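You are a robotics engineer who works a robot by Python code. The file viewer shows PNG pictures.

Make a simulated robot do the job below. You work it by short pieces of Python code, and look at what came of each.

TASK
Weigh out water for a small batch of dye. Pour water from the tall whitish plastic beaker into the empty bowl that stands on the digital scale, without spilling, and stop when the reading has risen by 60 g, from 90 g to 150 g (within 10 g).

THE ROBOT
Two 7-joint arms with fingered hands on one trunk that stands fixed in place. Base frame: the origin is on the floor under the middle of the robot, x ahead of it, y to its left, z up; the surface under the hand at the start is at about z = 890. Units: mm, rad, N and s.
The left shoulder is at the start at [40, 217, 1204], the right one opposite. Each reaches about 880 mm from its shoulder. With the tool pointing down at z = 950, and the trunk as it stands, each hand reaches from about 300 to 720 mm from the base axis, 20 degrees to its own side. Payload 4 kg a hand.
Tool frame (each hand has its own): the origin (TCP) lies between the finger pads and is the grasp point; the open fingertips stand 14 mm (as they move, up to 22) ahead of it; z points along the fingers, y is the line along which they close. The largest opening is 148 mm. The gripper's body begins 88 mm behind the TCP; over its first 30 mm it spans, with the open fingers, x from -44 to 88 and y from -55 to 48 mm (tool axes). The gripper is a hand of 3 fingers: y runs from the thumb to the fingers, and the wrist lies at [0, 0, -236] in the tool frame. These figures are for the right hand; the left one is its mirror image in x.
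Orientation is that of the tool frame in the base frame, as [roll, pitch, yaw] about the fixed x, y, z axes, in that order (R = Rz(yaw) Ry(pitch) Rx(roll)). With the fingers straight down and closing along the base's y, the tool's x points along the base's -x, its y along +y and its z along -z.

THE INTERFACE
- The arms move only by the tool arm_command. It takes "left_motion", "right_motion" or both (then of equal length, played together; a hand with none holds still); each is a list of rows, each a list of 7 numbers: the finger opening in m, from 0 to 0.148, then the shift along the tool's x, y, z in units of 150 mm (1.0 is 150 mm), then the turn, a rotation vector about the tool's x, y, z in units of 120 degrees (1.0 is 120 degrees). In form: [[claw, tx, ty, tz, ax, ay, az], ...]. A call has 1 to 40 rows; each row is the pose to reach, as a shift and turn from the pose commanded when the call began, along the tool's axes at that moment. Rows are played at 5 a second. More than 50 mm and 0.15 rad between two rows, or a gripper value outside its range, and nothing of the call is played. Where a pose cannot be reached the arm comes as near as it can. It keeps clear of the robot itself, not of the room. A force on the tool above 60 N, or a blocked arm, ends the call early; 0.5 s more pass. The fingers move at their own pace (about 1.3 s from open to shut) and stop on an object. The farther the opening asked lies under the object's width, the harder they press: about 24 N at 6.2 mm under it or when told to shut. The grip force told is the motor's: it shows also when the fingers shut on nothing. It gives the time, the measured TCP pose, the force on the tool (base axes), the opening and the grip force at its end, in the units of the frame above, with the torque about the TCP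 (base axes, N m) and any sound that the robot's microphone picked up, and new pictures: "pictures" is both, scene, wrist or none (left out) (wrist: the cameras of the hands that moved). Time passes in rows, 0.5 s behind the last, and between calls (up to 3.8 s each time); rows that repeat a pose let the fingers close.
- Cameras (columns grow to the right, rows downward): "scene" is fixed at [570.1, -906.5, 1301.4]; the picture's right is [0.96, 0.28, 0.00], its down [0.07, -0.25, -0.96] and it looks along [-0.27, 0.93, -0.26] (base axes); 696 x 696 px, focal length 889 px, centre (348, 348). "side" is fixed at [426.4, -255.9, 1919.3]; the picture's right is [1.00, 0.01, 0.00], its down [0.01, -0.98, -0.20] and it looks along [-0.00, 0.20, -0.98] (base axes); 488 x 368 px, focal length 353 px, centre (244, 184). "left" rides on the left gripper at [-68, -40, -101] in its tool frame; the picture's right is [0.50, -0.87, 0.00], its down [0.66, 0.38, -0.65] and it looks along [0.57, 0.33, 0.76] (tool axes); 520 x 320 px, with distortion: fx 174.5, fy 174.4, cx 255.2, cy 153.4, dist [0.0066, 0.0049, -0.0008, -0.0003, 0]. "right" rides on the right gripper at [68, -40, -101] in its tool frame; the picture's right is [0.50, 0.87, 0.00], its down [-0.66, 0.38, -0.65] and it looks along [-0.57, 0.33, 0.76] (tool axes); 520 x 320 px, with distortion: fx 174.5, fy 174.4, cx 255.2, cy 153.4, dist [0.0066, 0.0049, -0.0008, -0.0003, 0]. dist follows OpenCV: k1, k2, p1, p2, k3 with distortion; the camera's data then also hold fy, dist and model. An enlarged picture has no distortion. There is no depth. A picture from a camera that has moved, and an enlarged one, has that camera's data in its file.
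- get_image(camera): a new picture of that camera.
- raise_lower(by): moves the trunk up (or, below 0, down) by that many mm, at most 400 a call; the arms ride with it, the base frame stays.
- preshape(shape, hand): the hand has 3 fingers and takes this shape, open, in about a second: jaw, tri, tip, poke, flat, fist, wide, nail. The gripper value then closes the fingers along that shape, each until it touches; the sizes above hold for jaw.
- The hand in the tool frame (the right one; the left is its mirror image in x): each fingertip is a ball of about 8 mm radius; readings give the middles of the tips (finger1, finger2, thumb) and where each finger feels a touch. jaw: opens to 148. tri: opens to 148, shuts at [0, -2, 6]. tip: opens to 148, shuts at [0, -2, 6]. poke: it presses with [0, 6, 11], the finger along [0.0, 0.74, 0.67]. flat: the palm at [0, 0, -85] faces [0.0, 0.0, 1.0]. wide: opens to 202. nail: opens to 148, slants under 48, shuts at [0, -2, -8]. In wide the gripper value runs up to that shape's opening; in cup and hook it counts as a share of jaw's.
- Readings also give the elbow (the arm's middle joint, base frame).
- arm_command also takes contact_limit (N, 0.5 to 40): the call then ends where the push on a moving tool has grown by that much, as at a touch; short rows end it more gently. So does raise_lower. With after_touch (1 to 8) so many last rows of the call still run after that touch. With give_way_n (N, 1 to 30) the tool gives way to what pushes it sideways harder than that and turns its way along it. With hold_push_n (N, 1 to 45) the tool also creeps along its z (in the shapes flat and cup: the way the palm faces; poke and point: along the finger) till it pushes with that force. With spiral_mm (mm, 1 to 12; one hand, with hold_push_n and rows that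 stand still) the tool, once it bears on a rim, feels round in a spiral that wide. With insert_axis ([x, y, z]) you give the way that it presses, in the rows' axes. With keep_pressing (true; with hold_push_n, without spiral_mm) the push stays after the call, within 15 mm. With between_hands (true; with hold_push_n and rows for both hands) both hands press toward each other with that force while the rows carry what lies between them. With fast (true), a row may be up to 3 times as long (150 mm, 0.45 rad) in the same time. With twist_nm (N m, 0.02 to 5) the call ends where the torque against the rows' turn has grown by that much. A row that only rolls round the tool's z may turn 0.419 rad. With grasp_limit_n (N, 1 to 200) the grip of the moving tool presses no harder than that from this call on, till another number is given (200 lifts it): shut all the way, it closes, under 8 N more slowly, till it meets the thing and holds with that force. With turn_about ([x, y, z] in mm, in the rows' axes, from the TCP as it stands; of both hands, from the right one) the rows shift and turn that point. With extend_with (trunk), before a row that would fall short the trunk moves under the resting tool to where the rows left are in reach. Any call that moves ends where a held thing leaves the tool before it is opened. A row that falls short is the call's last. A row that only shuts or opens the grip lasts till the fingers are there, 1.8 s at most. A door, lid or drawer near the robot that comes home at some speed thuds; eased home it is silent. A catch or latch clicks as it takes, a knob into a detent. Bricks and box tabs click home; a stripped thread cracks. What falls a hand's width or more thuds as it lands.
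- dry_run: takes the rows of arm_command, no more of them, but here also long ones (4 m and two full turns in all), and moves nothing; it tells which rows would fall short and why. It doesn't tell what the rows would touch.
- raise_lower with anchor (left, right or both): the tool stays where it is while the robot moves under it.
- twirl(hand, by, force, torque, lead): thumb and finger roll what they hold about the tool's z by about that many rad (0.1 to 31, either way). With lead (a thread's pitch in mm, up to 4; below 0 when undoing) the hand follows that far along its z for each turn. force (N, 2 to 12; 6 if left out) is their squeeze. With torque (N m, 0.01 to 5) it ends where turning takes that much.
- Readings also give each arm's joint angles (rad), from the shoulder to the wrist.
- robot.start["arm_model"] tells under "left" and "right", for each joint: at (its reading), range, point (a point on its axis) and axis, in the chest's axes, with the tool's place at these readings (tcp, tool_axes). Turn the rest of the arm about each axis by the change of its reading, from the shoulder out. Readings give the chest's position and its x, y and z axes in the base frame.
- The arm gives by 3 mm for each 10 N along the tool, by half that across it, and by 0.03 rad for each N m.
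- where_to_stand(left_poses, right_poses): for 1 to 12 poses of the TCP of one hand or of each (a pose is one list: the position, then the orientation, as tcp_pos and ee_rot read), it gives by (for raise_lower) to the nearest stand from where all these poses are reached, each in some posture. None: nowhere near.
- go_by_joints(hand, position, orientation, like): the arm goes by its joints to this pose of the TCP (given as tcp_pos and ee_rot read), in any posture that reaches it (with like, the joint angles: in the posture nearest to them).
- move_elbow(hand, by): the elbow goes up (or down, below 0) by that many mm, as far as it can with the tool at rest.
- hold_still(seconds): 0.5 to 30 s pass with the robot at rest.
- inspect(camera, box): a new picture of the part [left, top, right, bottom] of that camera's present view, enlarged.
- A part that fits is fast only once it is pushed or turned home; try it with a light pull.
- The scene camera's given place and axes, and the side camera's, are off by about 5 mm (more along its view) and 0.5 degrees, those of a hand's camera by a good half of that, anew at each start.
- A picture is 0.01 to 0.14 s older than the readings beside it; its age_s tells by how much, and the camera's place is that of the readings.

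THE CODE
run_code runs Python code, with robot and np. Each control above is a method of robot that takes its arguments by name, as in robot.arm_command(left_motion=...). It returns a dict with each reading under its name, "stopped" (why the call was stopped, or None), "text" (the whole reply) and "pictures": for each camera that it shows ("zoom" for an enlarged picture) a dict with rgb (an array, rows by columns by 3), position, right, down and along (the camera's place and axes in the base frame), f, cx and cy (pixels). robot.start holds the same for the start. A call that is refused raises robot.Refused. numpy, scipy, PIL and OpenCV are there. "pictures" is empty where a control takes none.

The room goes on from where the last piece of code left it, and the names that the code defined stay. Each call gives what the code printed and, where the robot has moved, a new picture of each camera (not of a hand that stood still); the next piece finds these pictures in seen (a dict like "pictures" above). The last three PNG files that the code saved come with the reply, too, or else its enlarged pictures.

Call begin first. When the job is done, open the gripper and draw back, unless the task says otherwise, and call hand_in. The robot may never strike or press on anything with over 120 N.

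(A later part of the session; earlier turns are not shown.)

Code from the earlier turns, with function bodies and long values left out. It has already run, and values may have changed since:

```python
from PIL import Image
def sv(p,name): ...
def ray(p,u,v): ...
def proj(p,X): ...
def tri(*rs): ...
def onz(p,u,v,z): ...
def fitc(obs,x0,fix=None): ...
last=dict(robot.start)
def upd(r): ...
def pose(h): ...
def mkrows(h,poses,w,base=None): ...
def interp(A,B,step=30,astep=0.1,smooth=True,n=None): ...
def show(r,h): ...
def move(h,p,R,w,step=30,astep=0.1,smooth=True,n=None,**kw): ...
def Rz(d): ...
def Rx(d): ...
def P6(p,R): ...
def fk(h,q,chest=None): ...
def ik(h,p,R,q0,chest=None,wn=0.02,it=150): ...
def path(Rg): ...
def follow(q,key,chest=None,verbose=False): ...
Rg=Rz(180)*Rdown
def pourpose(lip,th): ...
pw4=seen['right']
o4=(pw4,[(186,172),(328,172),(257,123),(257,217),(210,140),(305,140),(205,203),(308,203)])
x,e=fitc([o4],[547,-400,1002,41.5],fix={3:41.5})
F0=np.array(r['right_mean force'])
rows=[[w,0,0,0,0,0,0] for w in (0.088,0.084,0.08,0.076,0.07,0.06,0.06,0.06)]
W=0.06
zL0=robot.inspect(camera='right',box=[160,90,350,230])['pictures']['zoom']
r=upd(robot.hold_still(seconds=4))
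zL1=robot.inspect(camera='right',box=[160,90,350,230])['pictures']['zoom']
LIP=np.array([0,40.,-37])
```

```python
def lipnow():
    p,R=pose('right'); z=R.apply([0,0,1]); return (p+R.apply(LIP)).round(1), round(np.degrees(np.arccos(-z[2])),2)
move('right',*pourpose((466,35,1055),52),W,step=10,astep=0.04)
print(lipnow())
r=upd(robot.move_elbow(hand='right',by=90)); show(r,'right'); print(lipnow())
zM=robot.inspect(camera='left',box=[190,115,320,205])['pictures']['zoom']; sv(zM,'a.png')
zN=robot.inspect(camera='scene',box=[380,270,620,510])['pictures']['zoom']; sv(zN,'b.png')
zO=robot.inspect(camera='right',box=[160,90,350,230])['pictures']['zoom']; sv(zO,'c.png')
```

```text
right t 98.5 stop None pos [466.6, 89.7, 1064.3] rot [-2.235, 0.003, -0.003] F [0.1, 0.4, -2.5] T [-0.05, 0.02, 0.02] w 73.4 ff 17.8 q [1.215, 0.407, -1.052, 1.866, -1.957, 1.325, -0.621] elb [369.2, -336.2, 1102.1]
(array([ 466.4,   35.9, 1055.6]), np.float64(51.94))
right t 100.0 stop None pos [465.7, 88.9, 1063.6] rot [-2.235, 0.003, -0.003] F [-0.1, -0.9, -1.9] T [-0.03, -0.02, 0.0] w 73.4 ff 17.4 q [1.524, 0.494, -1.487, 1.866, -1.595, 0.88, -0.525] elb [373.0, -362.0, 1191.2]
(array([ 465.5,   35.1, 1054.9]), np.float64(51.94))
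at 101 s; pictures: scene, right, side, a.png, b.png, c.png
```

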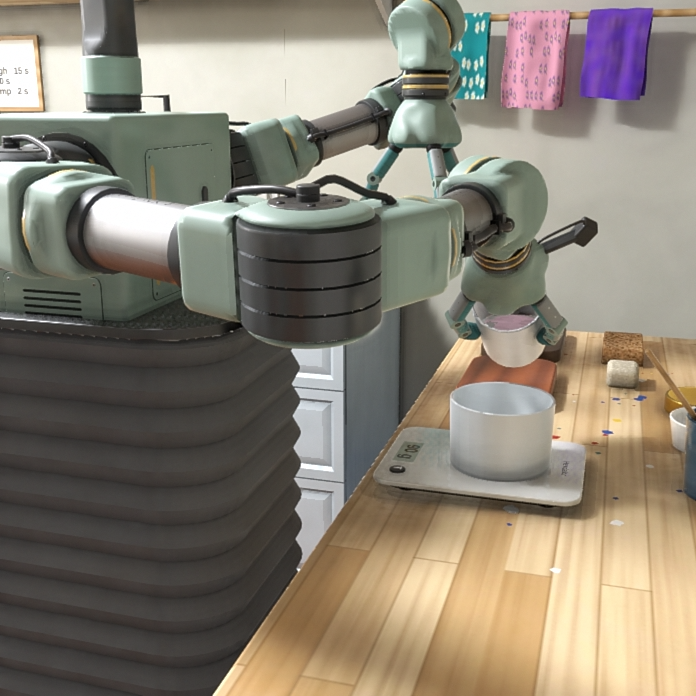

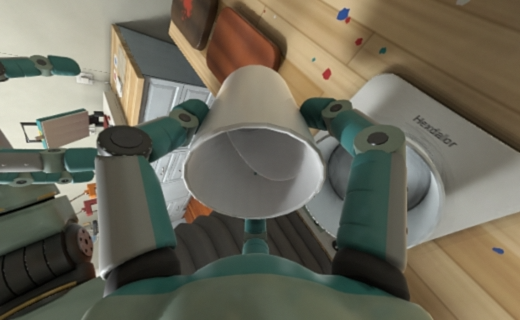

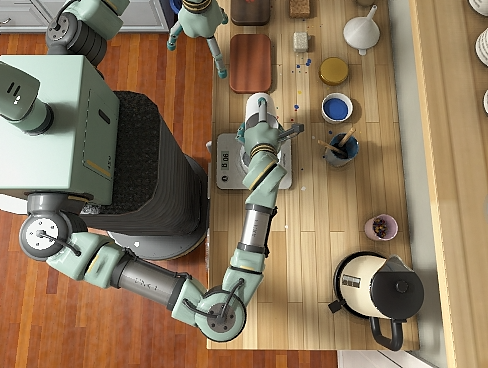

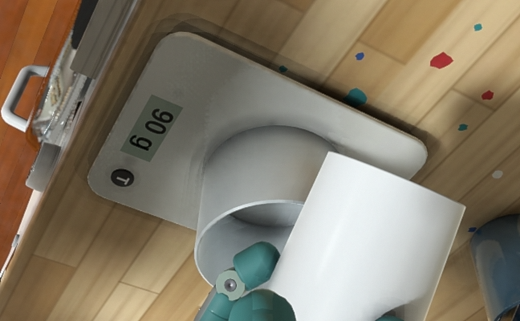

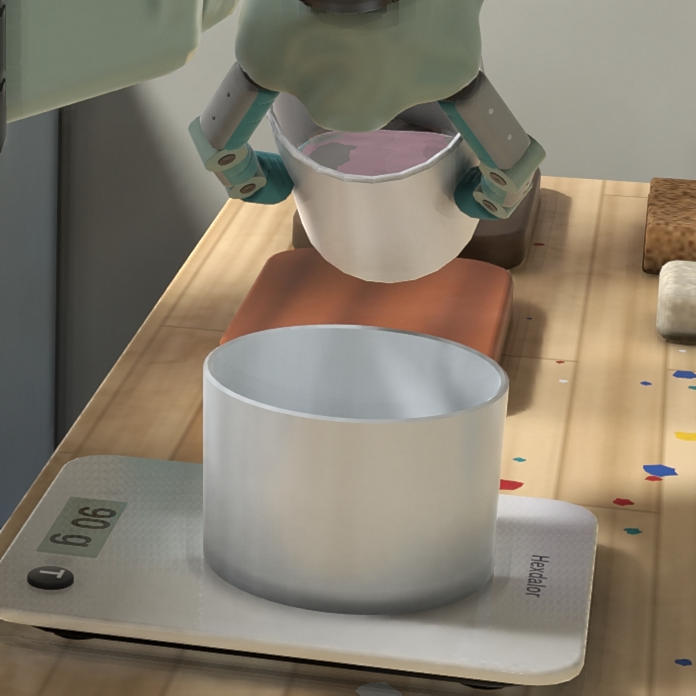

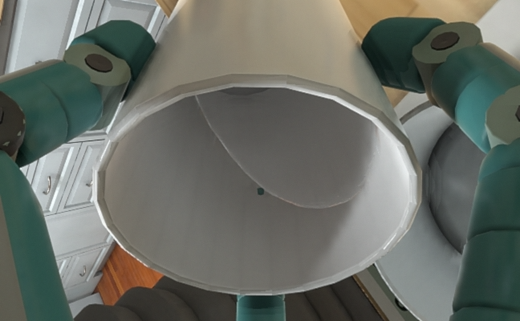

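```python
def cap(th,rt=39.5,rb=34.5,H=106,off=0):
    t=np.radians(th); z=np.linspace(0,H,400); r=rb+(rt-rb)*z/H
    # u toward lip; height = z cos - u sin
    h0=(H-off)*np.cos(t)-(rt-(rt-rb)*off/H)*np.sin(t)
    u0=np.clip((z*np.cos(t)-h0)/np.sin(t)/r,-1,1)
    A=r*r*(np.arccos(u0)-u0*np.sqrt(1-u0*u0))
    return A.mean()*H/1000
print([(t,round(cap(t))) for t in range(52,84,2)])
print([(o,round(cap(52,off=o))) for o in (15,20,25,30,35,40)])
print(proj(zN,[[468,35,1060],[472,21.7,992.8]]))
move('right',*pourpose((466,35,1031),59),W,step=5,astep=0.025)
print(lipnow())
def look(n='a.png'):
    a=robot.inspect(camera='scene',box=[380,290,600,510])['pictures']['zoom']['rgb']
    b=robot.inspect(camera='right',box=[220,110,380,230])['pictures']['zoom']['rgb']
    c=robot.inspect(camera='left',box=[205,130,255,175])['pictures']['zoom']['rgb']
    c=np.array(Image.fromarray(c).rotate(115,Image.BICUBIC))
    im=np.zeros((696,696+520,3),np.uint8); im[:,:696]=a; im[:b.shape[0],696:696+b.shape[1]]=b; im[340:340+c.shape[0],696:696+c.shape[1]]=c
    Image.fromarray(im).save(n)
look()
```

```text
[(52, 230), (54, 214), (56, 197), (58, 180), (60, 163), (62, 146), (64, 129), (66, 113), (68, 98), (70, 83), (72, 69), (74, 56), (76, 44), (78, 33), (80, 23), (82, 14)]
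[(15, 170), (20, 150), (25, 132), (30, 115), (35, 99), (40, 83)]
[[354.53550396 188.27264691]
 [352.74806393 370.98187514]]
right t 103.1 stop None pos [466.2, 86.3, 1045.1] rot [-2.112, 0.0, 0.009] F [0.3, -0.4, -1.3] T [-0.05, 0.01, 0.02] w 73.4 ff 18.4 q [1.391, 0.534, -1.438, 1.869, -1.552, 0.78, -0.628] elb [363.4, -378.5, 1151.3]
(array([ 466.7,   34. , 1029.9]), np.float64(58.99))
at 104 s; pictures: scene, right, side, a.png
```

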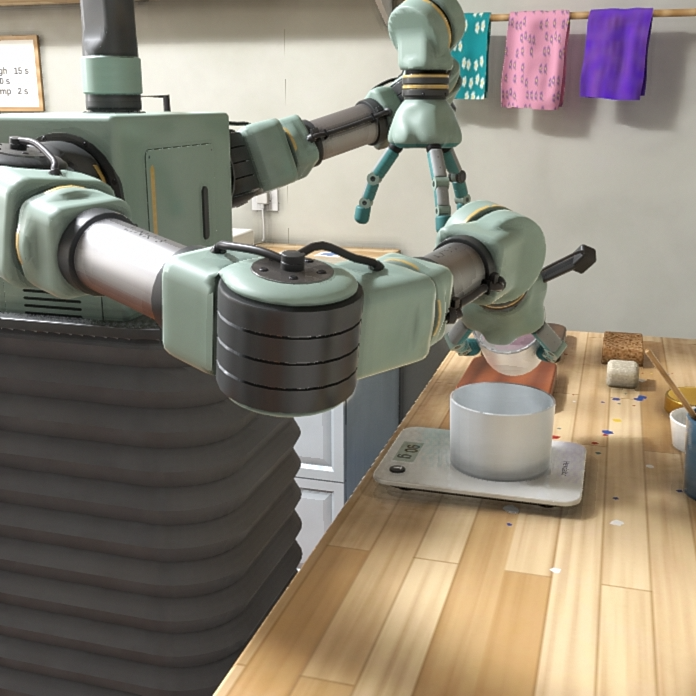

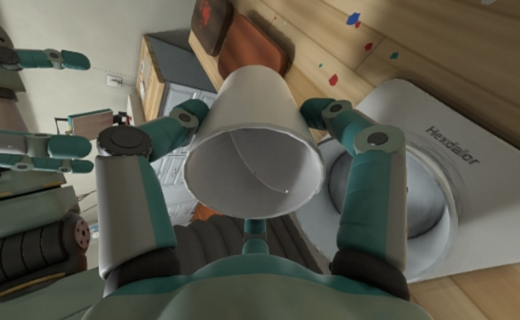

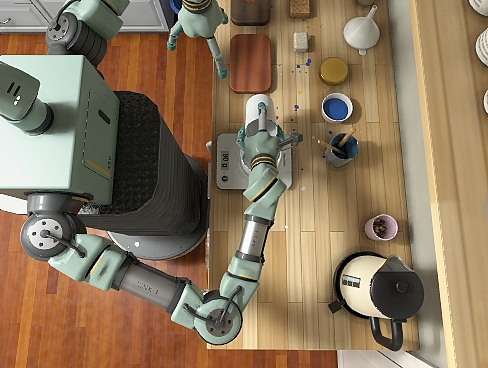

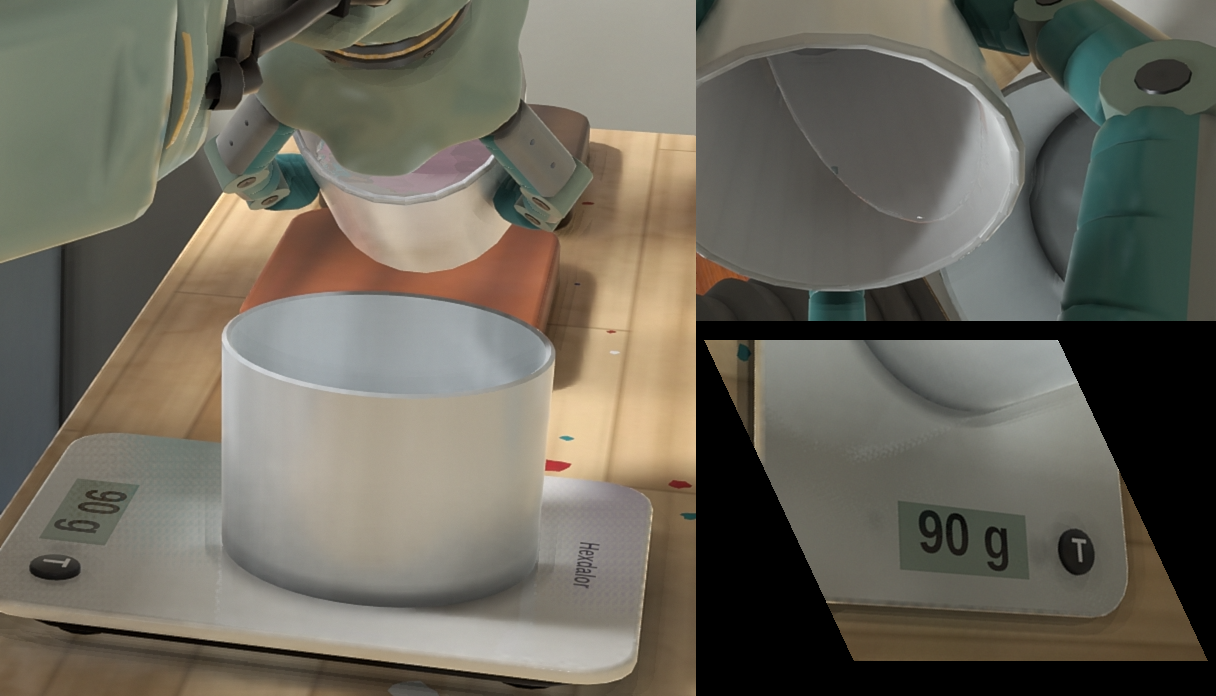

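```python
move('right',*pourpose((465,34,1023),62.5),W,n=10)
upd(robot.hold_still(seconds=1))
print(lipnow()); look()
```

```text
right t 106.1 stop None pos [465.3, 87.8, 1042.5] rot [-2.045, -0.004, -0.001] F [0.5, 0.8, -1.5] T [-0.05, 0.01, -0.02] w 73.4 ff 17.7 q [1.332, 0.552, -1.41, 1.883, -1.534, 0.721, -0.653] elb [360.1, -383.6, 1135.0]
(array([ 465.3,   36.5, 1023.8]), np.float64(62.83))
at 107 s; pictures: scene, right, side, a.png
```

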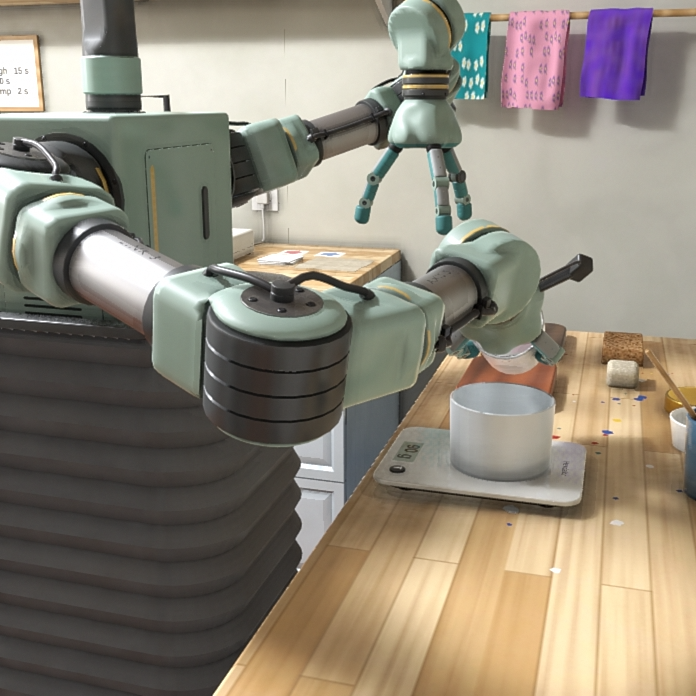

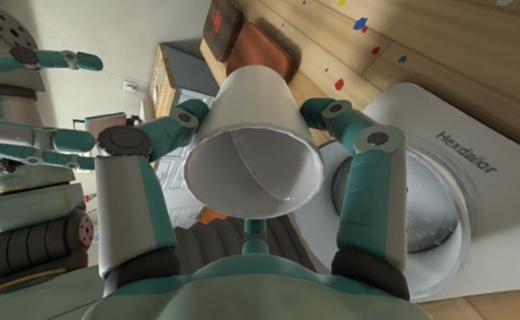

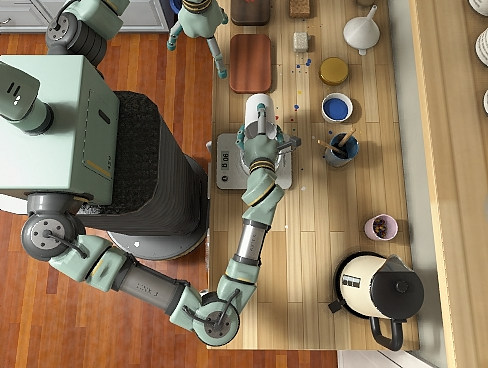

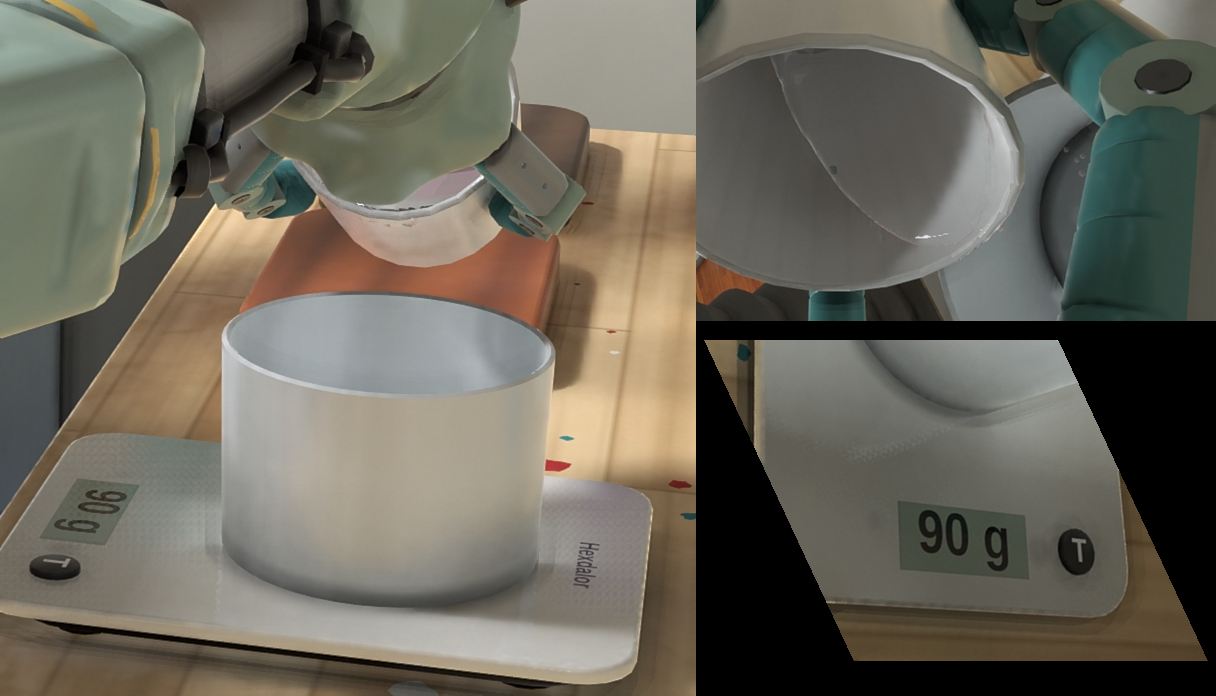

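```python
move('right',*pourpose((465,33,1020),65.1),W,n=6)
look('a.png')
r=upd(robot.hold_still(seconds=3)); print(r['right_mean force'])
print(lipnow()); look('b.png')
```

```text
right t 108.8 stop None pos [466.1, 81.8, 1041.2] rot [-2.005, 0.007, -0.003] F [-0.4, -0.4, -2.1] T [-0.03, -0.01, -0.02] w 73.4 ff 18.0 q [1.288, 0.571, -1.382, 1.883, -1.494, 0.705, -0.705] elb [351.4, -389.7, 1122.9]
[0.16, 0.08, -1.85]
(array([ 465.6,   31.4, 1020.5]), np.float64(65.12))
at 114 s; pictures: scene, right, side, a.png, b.png
```

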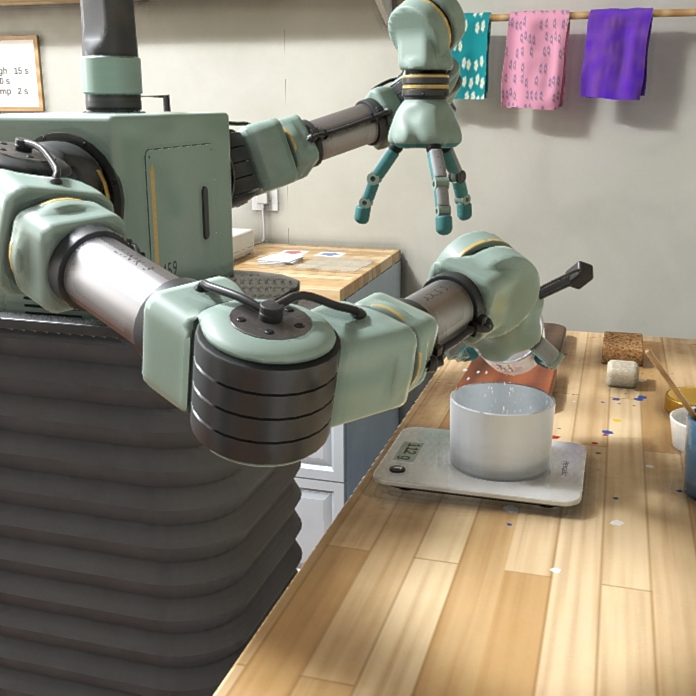

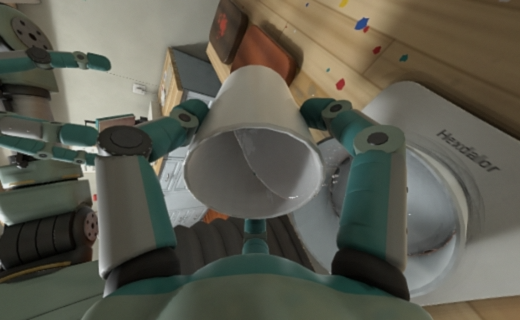

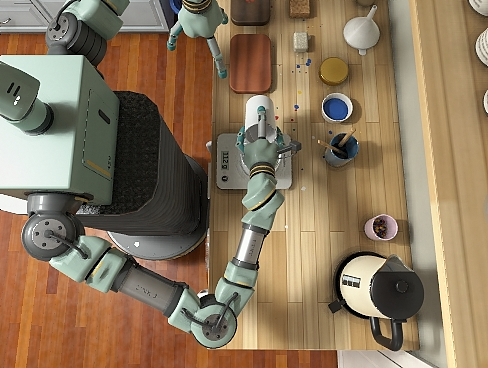

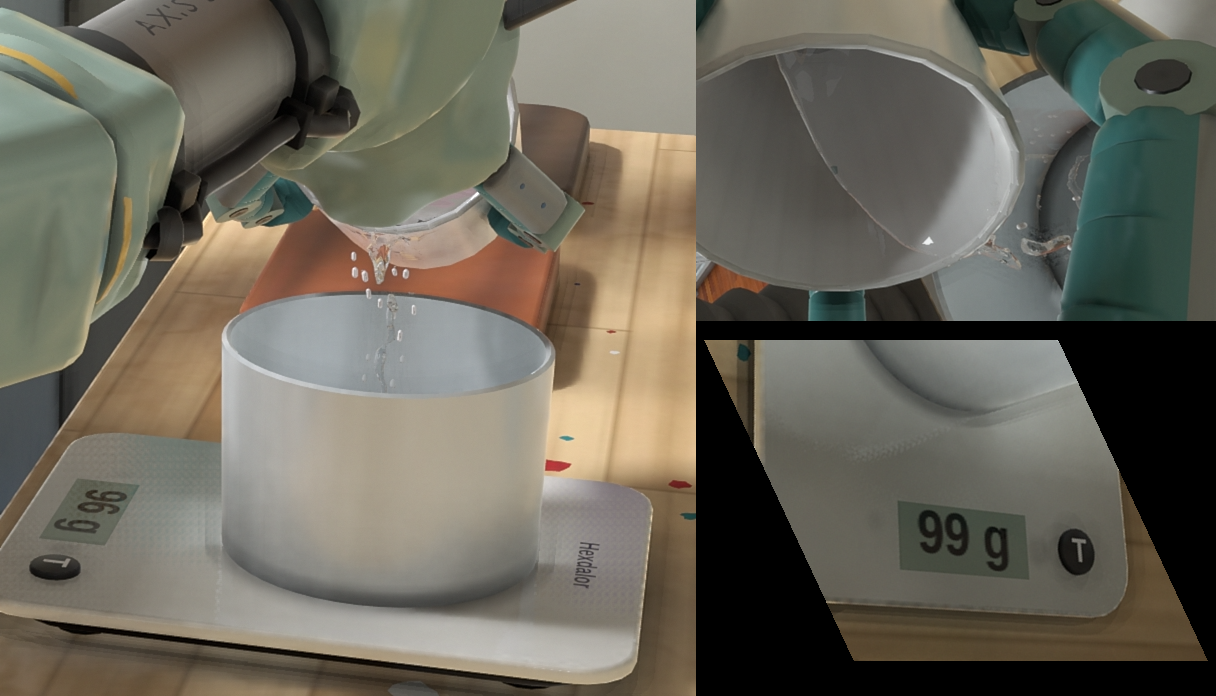

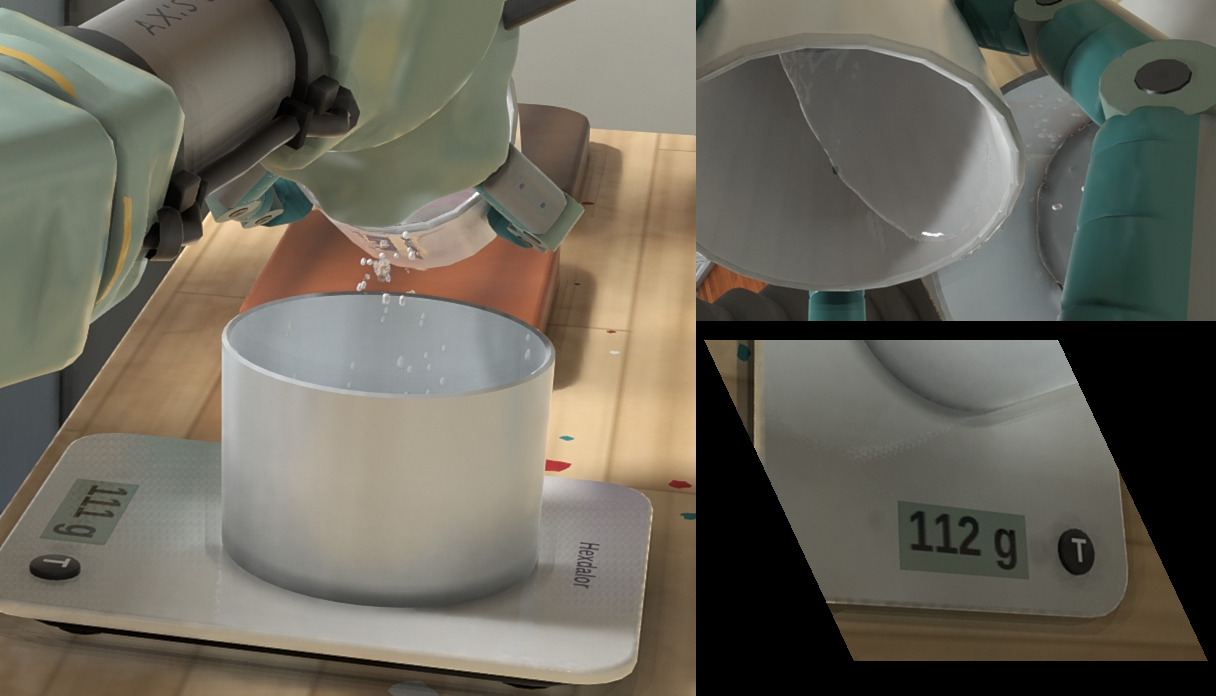

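```python
look('a.png')
move('right',*pourpose((466,27,1017),68.1),W,n=6)
look('b.png')
r=upd(robot.hold_still(seconds=1.5)); print(r['right_mean force'])
print(lipnow()); look('c.png')
```

```text
right t 120.8 stop None pos [465.1, 77.1, 1040.8] rot [-1.957, -0.004, -0.003] F [-0.6, -0.2, -1.6] T [-0.03, -0.02, 0.0] w 73.4 ff 18.1 q [1.239, 0.59, -1.347, 1.885, -1.452, 0.684, -0.777] elb [341.7, -395.3, 1109.5]
[-0.06, 0.01, -1.77]
(array([ 464. ,   26.9, 1017.4]), np.float64(67.87))
at 124 s; pictures: scene, right, side, a.png, b.png, c.png
```

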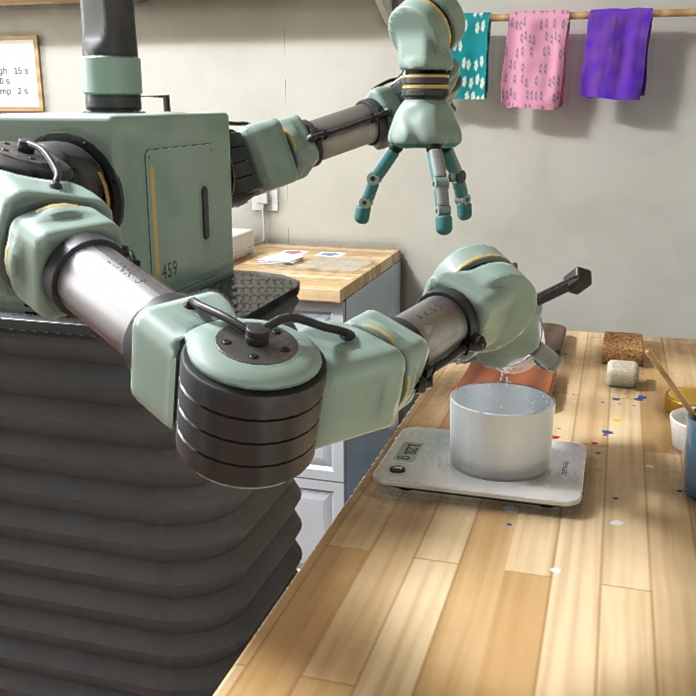

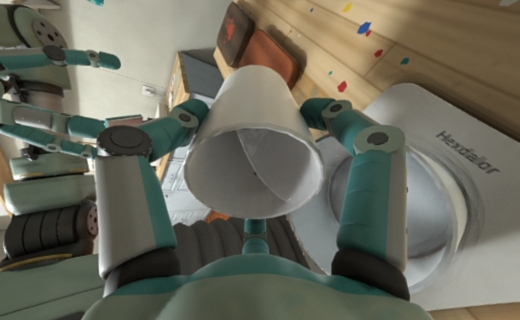

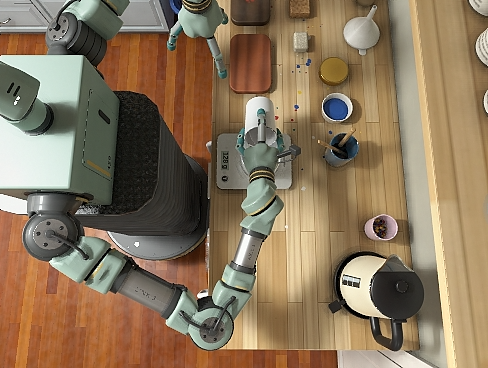

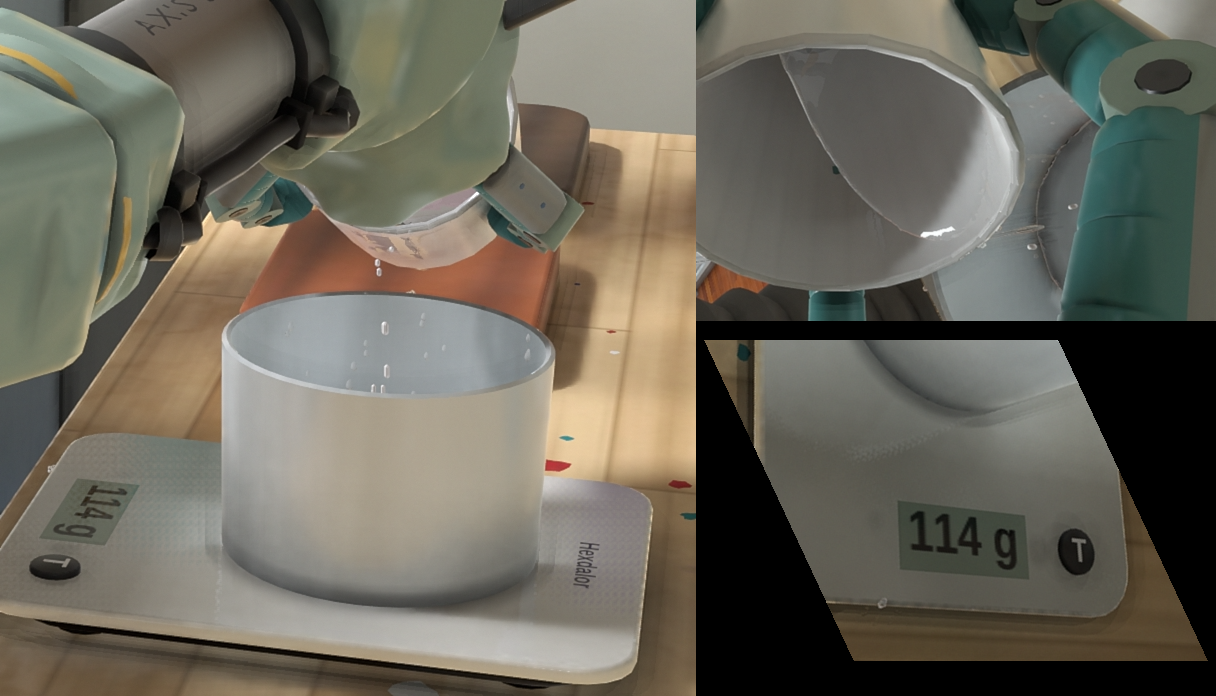

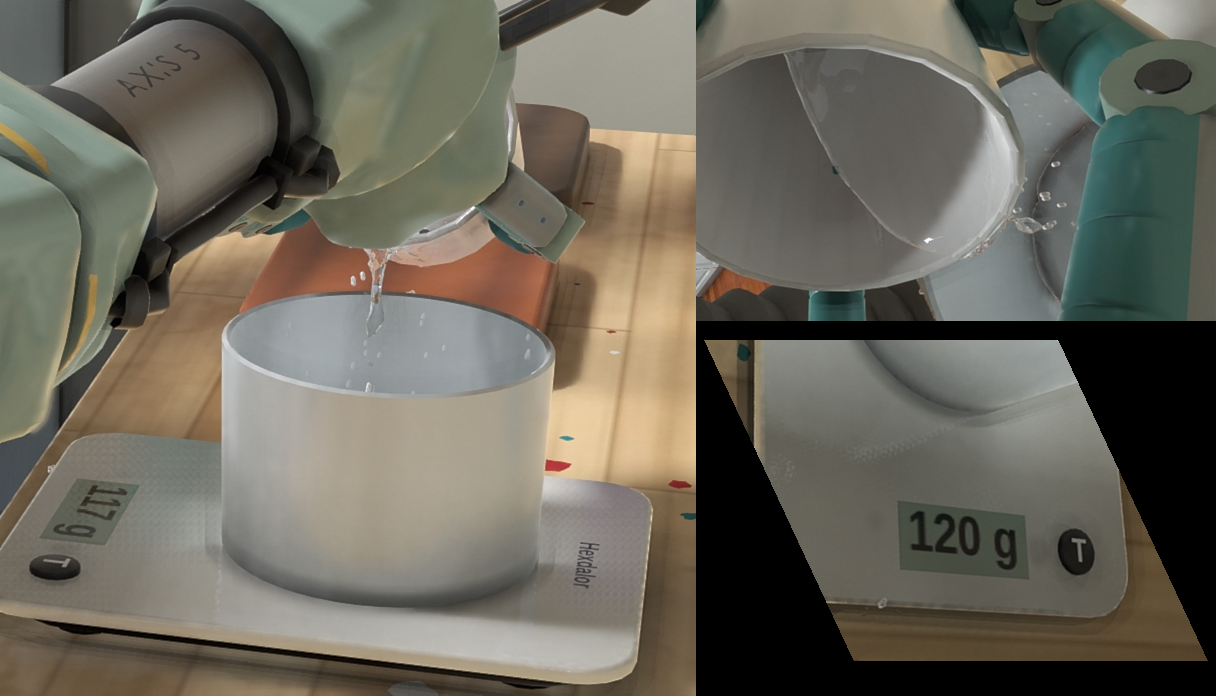

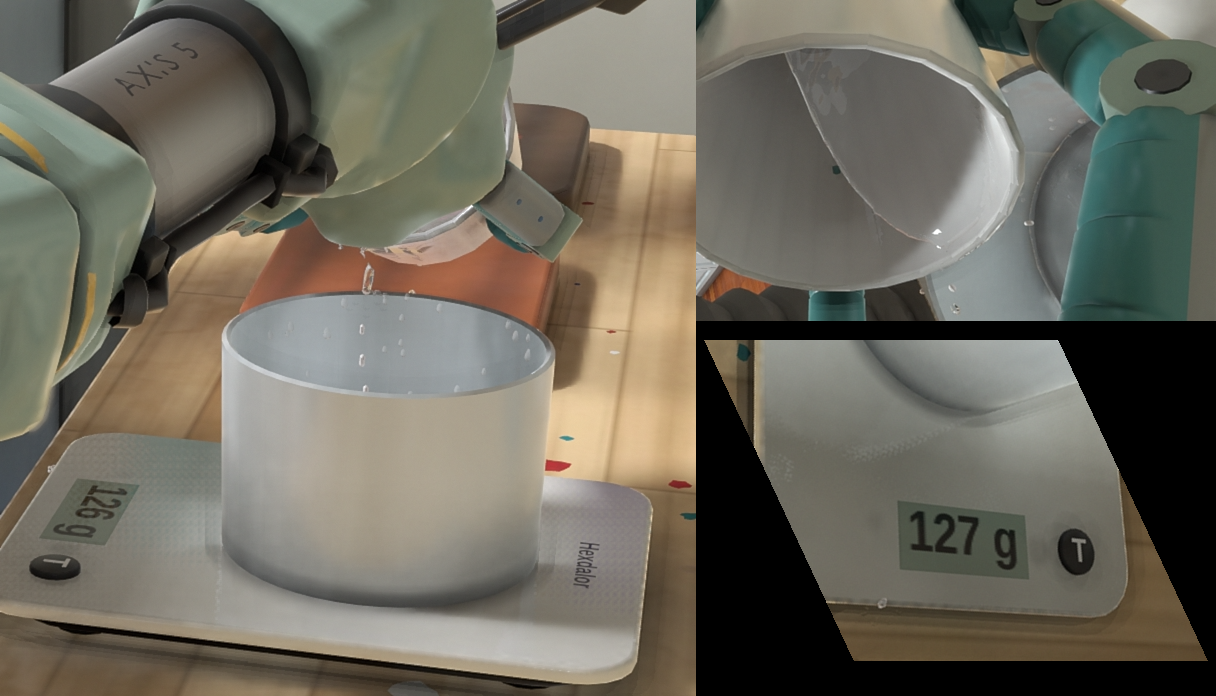

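```python
look('a.png')
move('right',*pourpose((466,27,1014),70.8),W,n=6)
r=upd(robot.hold_still(seconds=1.5)); print(r['right_mean force'])
print(lipnow()); look('c.png')
```

```text
right t 130.1 stop None pos [467.1, 76.5, 1037.9] rot [-1.908, 0.001, 0.0] F [-0.2, -0.4, -1.9] T [-0.02, 0.0, 0.0] w 73.4 ff 18.0 q [1.183, 0.593, -1.307, 1.869, -1.398, 0.675, -0.855] elb [336.9, -397.1, 1092.1]
[0.04, 0.06, -1.55]
(array([ 467.2,   28.6, 1012.6]), np.float64(70.79))
at 132 s; pictures: scene, side, a.png, c.png
```

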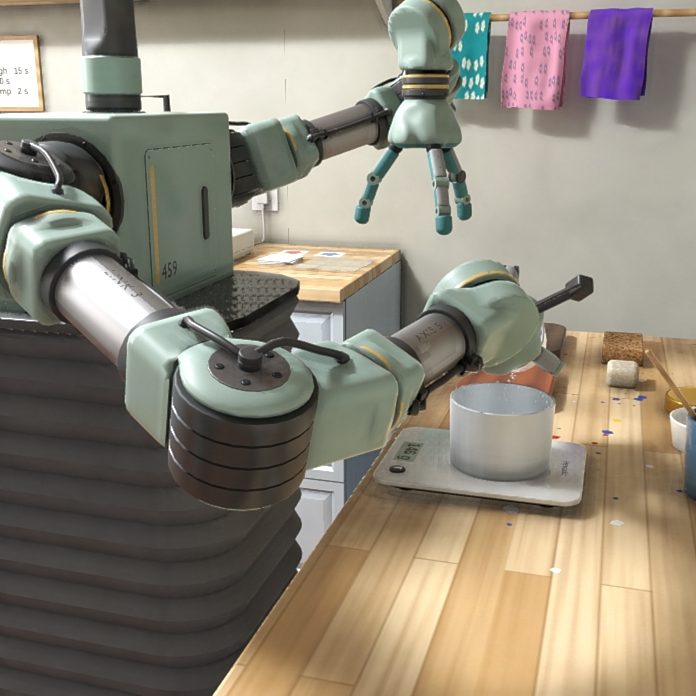

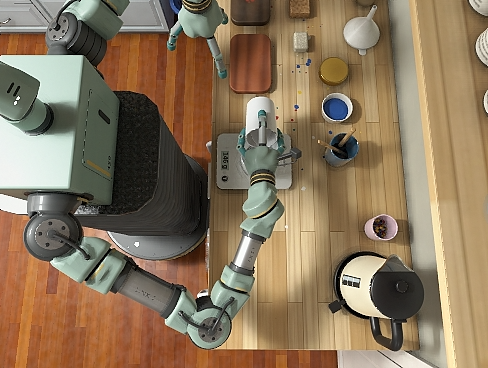

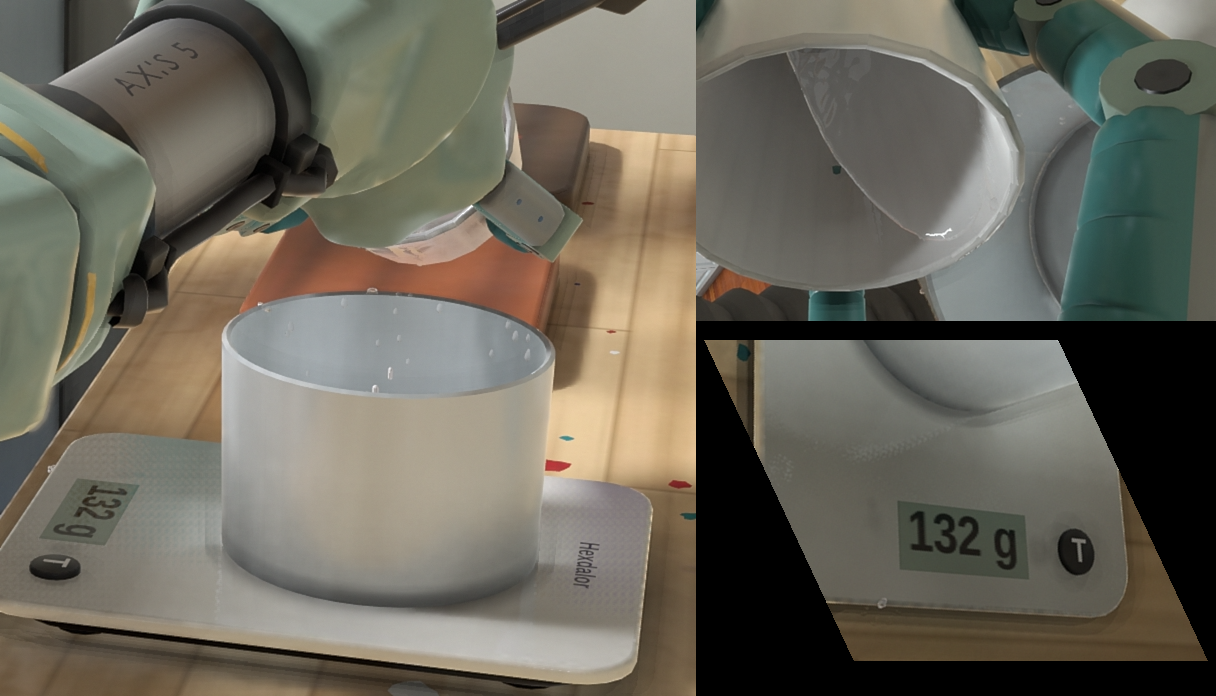

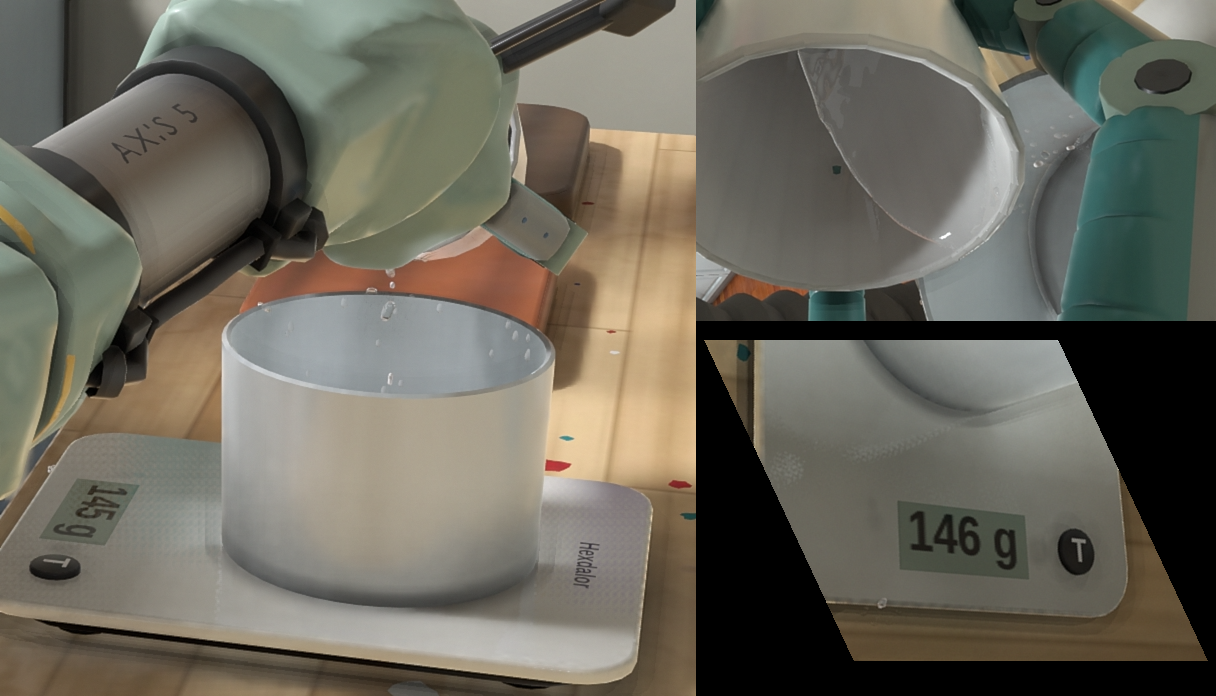

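```python
move('right',*pourpose((466,27,1032),62),W,n=10)
r=upd(robot.hold_still(seconds=4)); print(r['right_mean force'])
print(lipnow()); look('c.png')
```

```text
right t 138.6 stop None pos [464.5, 77.1, 1051.2] rot [-2.053, 0.001, 0.007] F [0.1, 0.2, -1.5] T [-0.03, -0.03, 0.03] w 73.4 ff 18.3 q [1.346, 0.572, -1.393, 1.888, -1.506, 0.757, -0.681] elb [352.0, -391.0, 1138.6]
[0.07, -0.08, -1.44]
(array([ 464.7,   25.8, 1032.9]), np.float64(62.37))
at 143 s; pictures: scene, right, side, c.png
```

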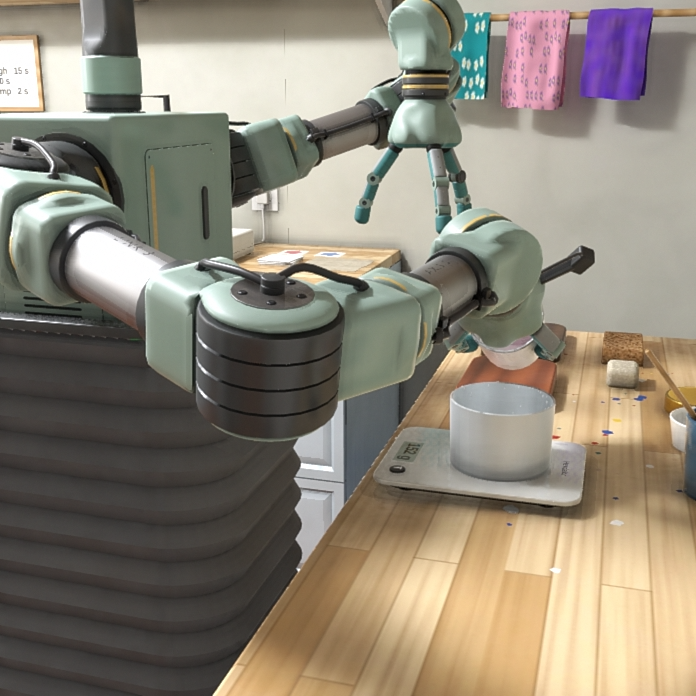

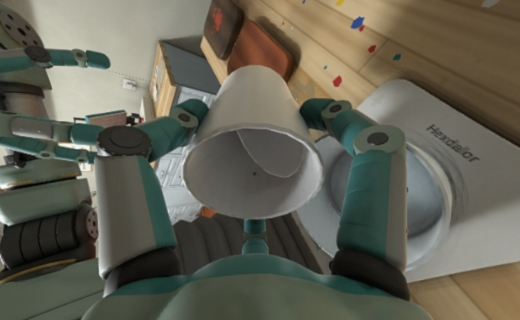

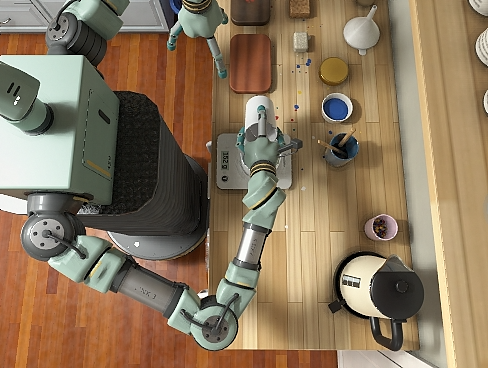

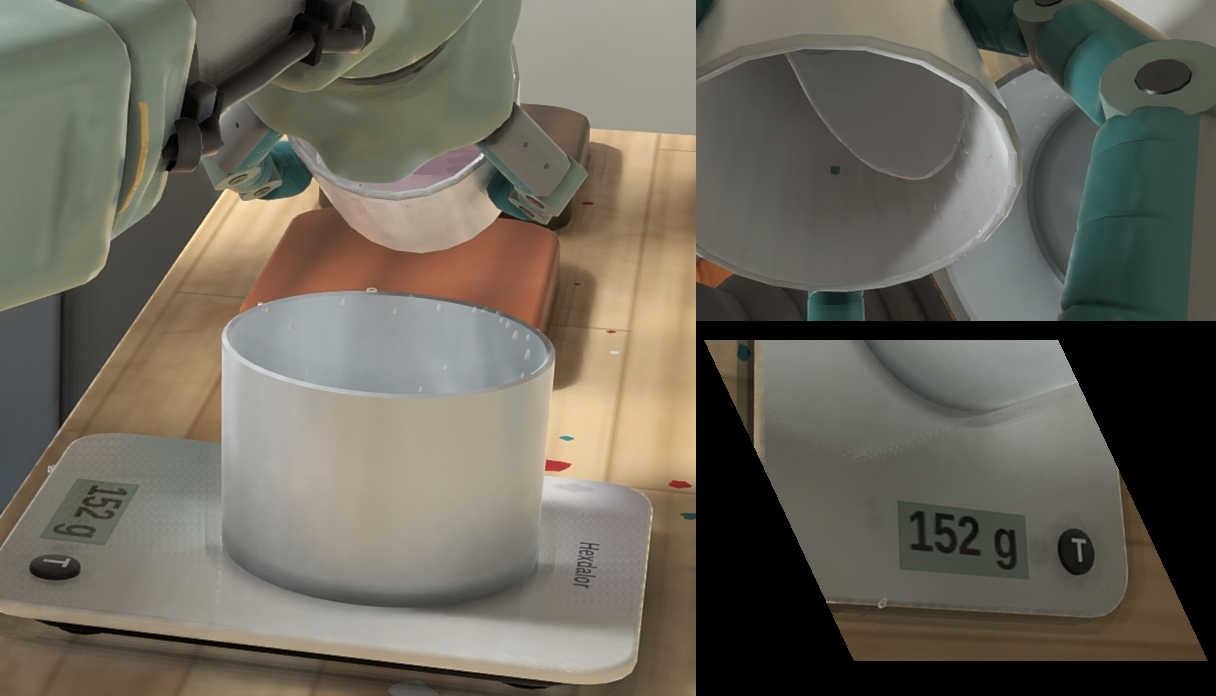

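```python
move('right',*pourpose((466,15,1075),45),W,step=10,astep=0.05)
move('right',*pourpose((466,0,1125),22),W,step=10,astep=0.05)
move('right',(466,25,1115),Rg,W,step=10,astep=0.05)
upd(robot.hold_still(seconds=2))
PL=np.array([503,-388.3])
move('right',(PL[0],PL[1],1105),Rg,W,step=22)
z=robot.inspect(camera='side',box=[200,110,320,200])['pictures']['zoom']; sv(z,'a.png')
```

```text
right t 144.9 stop None pos [466.4, 70.5, 1076.8] rot [-2.356, 0.001, 0.003] F [-0.4, -0.4, -0.9] T [-0.01, -0.02, -0.02] w 73.7 ff 18.2 q [1.63, 0.49, -1.522, 1.85, -1.576, 1.009, -0.548] elb [373.4, -365.1, 1228.4]
right t 147.9 stop None pos [466.6, 49.6, 1106.7] rot [-2.758, -0.004, -0.001] F [0.0, 0.6, -1.3] T [-0.03, 0.01, 0.01] w 73.8 ff 17.8 q [1.915, 0.328, -1.658, 1.712, -1.566, 1.388, -0.614] elb [376.0, -303.8, 1325.7]
right t 150.7 stop None pos [464.6, 27.1, 1114.2] rot [3.136, -0.002, -0.006] F [0.0, 0.3, -0.5] T [0.0, 0.01, 0.04] w 73.7 ff 18.1 q [2.089, 0.129, -1.834, 1.545, -1.573, 1.703, -0.778] elb [362.9, -235.3, 1381.6]
right t 159.8 stop None pos [505.0, -389.5, 1103.0] rot [-3.134, 0.002, -0.003] F [0.1, 0.5, -1.0] T [0.02, 0.02, 0.0] w 73.7 ff 17.7 q [2.236, 0.925, -2.18, 1.529, -1.773, 1.861, -1.681] elb [239.1, -494.2, 1341.0]
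at 160 s; pictures: scene, right, side, a.png
```

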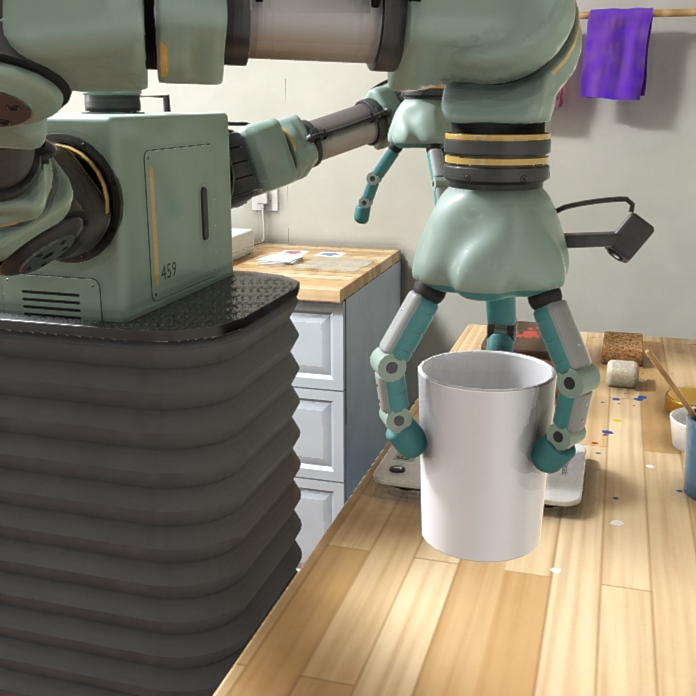

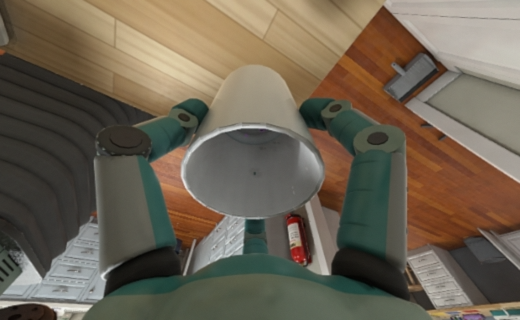

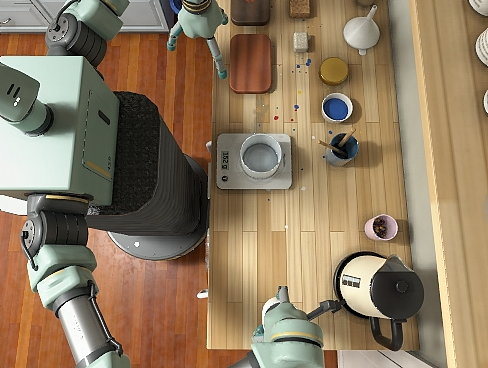

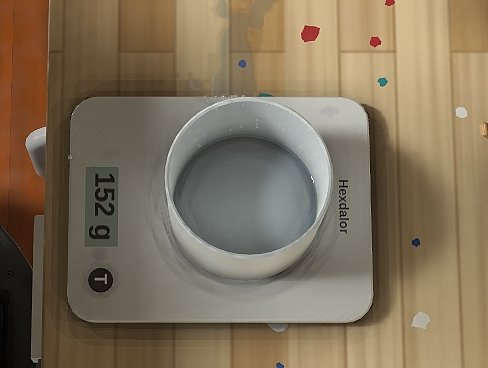

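```python
r=upd(robot.hold_still(seconds=20)); print(r['right_mean force'],r['left_mean force'])
z=robot.inspect(camera='side',box=[220,80,300,145])['pictures']['zoom']; sv(z,'a.png')
zP=robot.inspect(camera='left',box=[225,85,335,165])['pictures']['zoom']; sv(zP,'b.png')
```

```text
[0.03, 0.0, -1.26] [0.0, 0.03, 0.03]
at 180 s; pictures: scene, side, a.png, b.png
```

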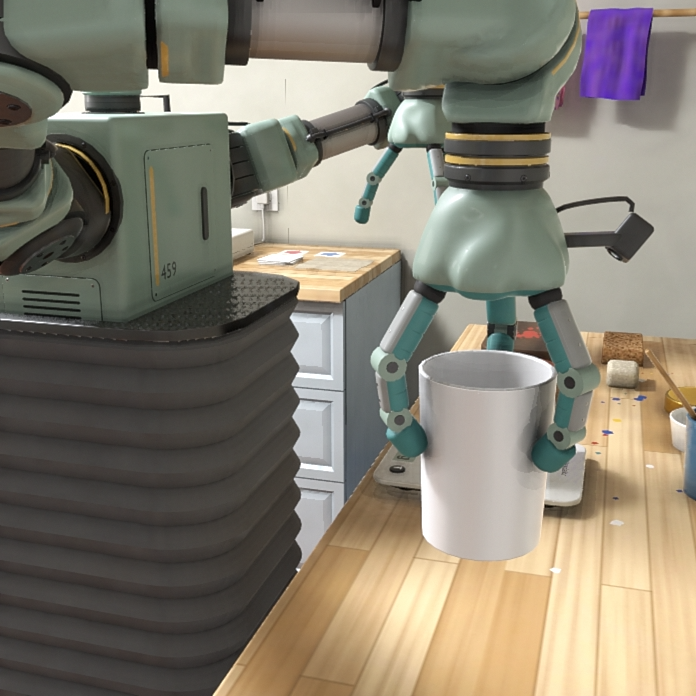

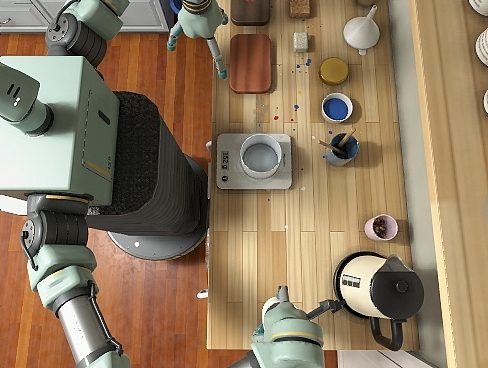

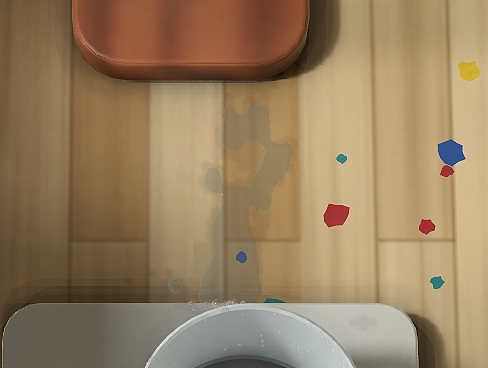

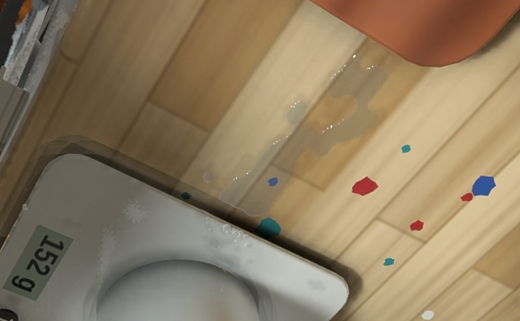

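```python
move('right',(PL[0],PL[1],978),Rg,W,step=15)
r=move('right',(PL[0],PL[1],960),Rg,W,n=12,smooth=False,contact_limit=2.0)
r=upd(robot.hold_still(seconds=1.5)); print(r['right_mean force'],r['right_tcp_pos'])
```

```text
right t 182.7 stop None pos [501.2, -388.7, 978.6] rot [-3.141, 0.002, -0.004] F [0.4, 0.1, -1.9] T [0.01, 0.01, 0.0] w 73.8 ff 17.8 q [1.974, 0.984, -2.143, 1.632, -1.833, 1.587, -1.478] elb [252.9, -505.7, 1276.5]
right t 185.6 stop stopped in row 12 (right hand): the force on the tool changed by as much as was asked; the commanded pose now lies on the row's line, as far along as the tool got pos [503.2, -388.4, 963.8] rot [3.141, 0.004, 0.005] F [0.3, -0.3, -1.3] T [-0.01, 0.0, -0.01] w 73.8 ff 17.8 q [1.937, 0.981, -2.14, 1.623, -1.834, 1.553, -1.473] elb [254.6, -508.3, 1270.5]
[-0.23, 0.14, -0.99] [503.3, -388.3, 963.8]
at 187 s; pictures: scene, right, side
```

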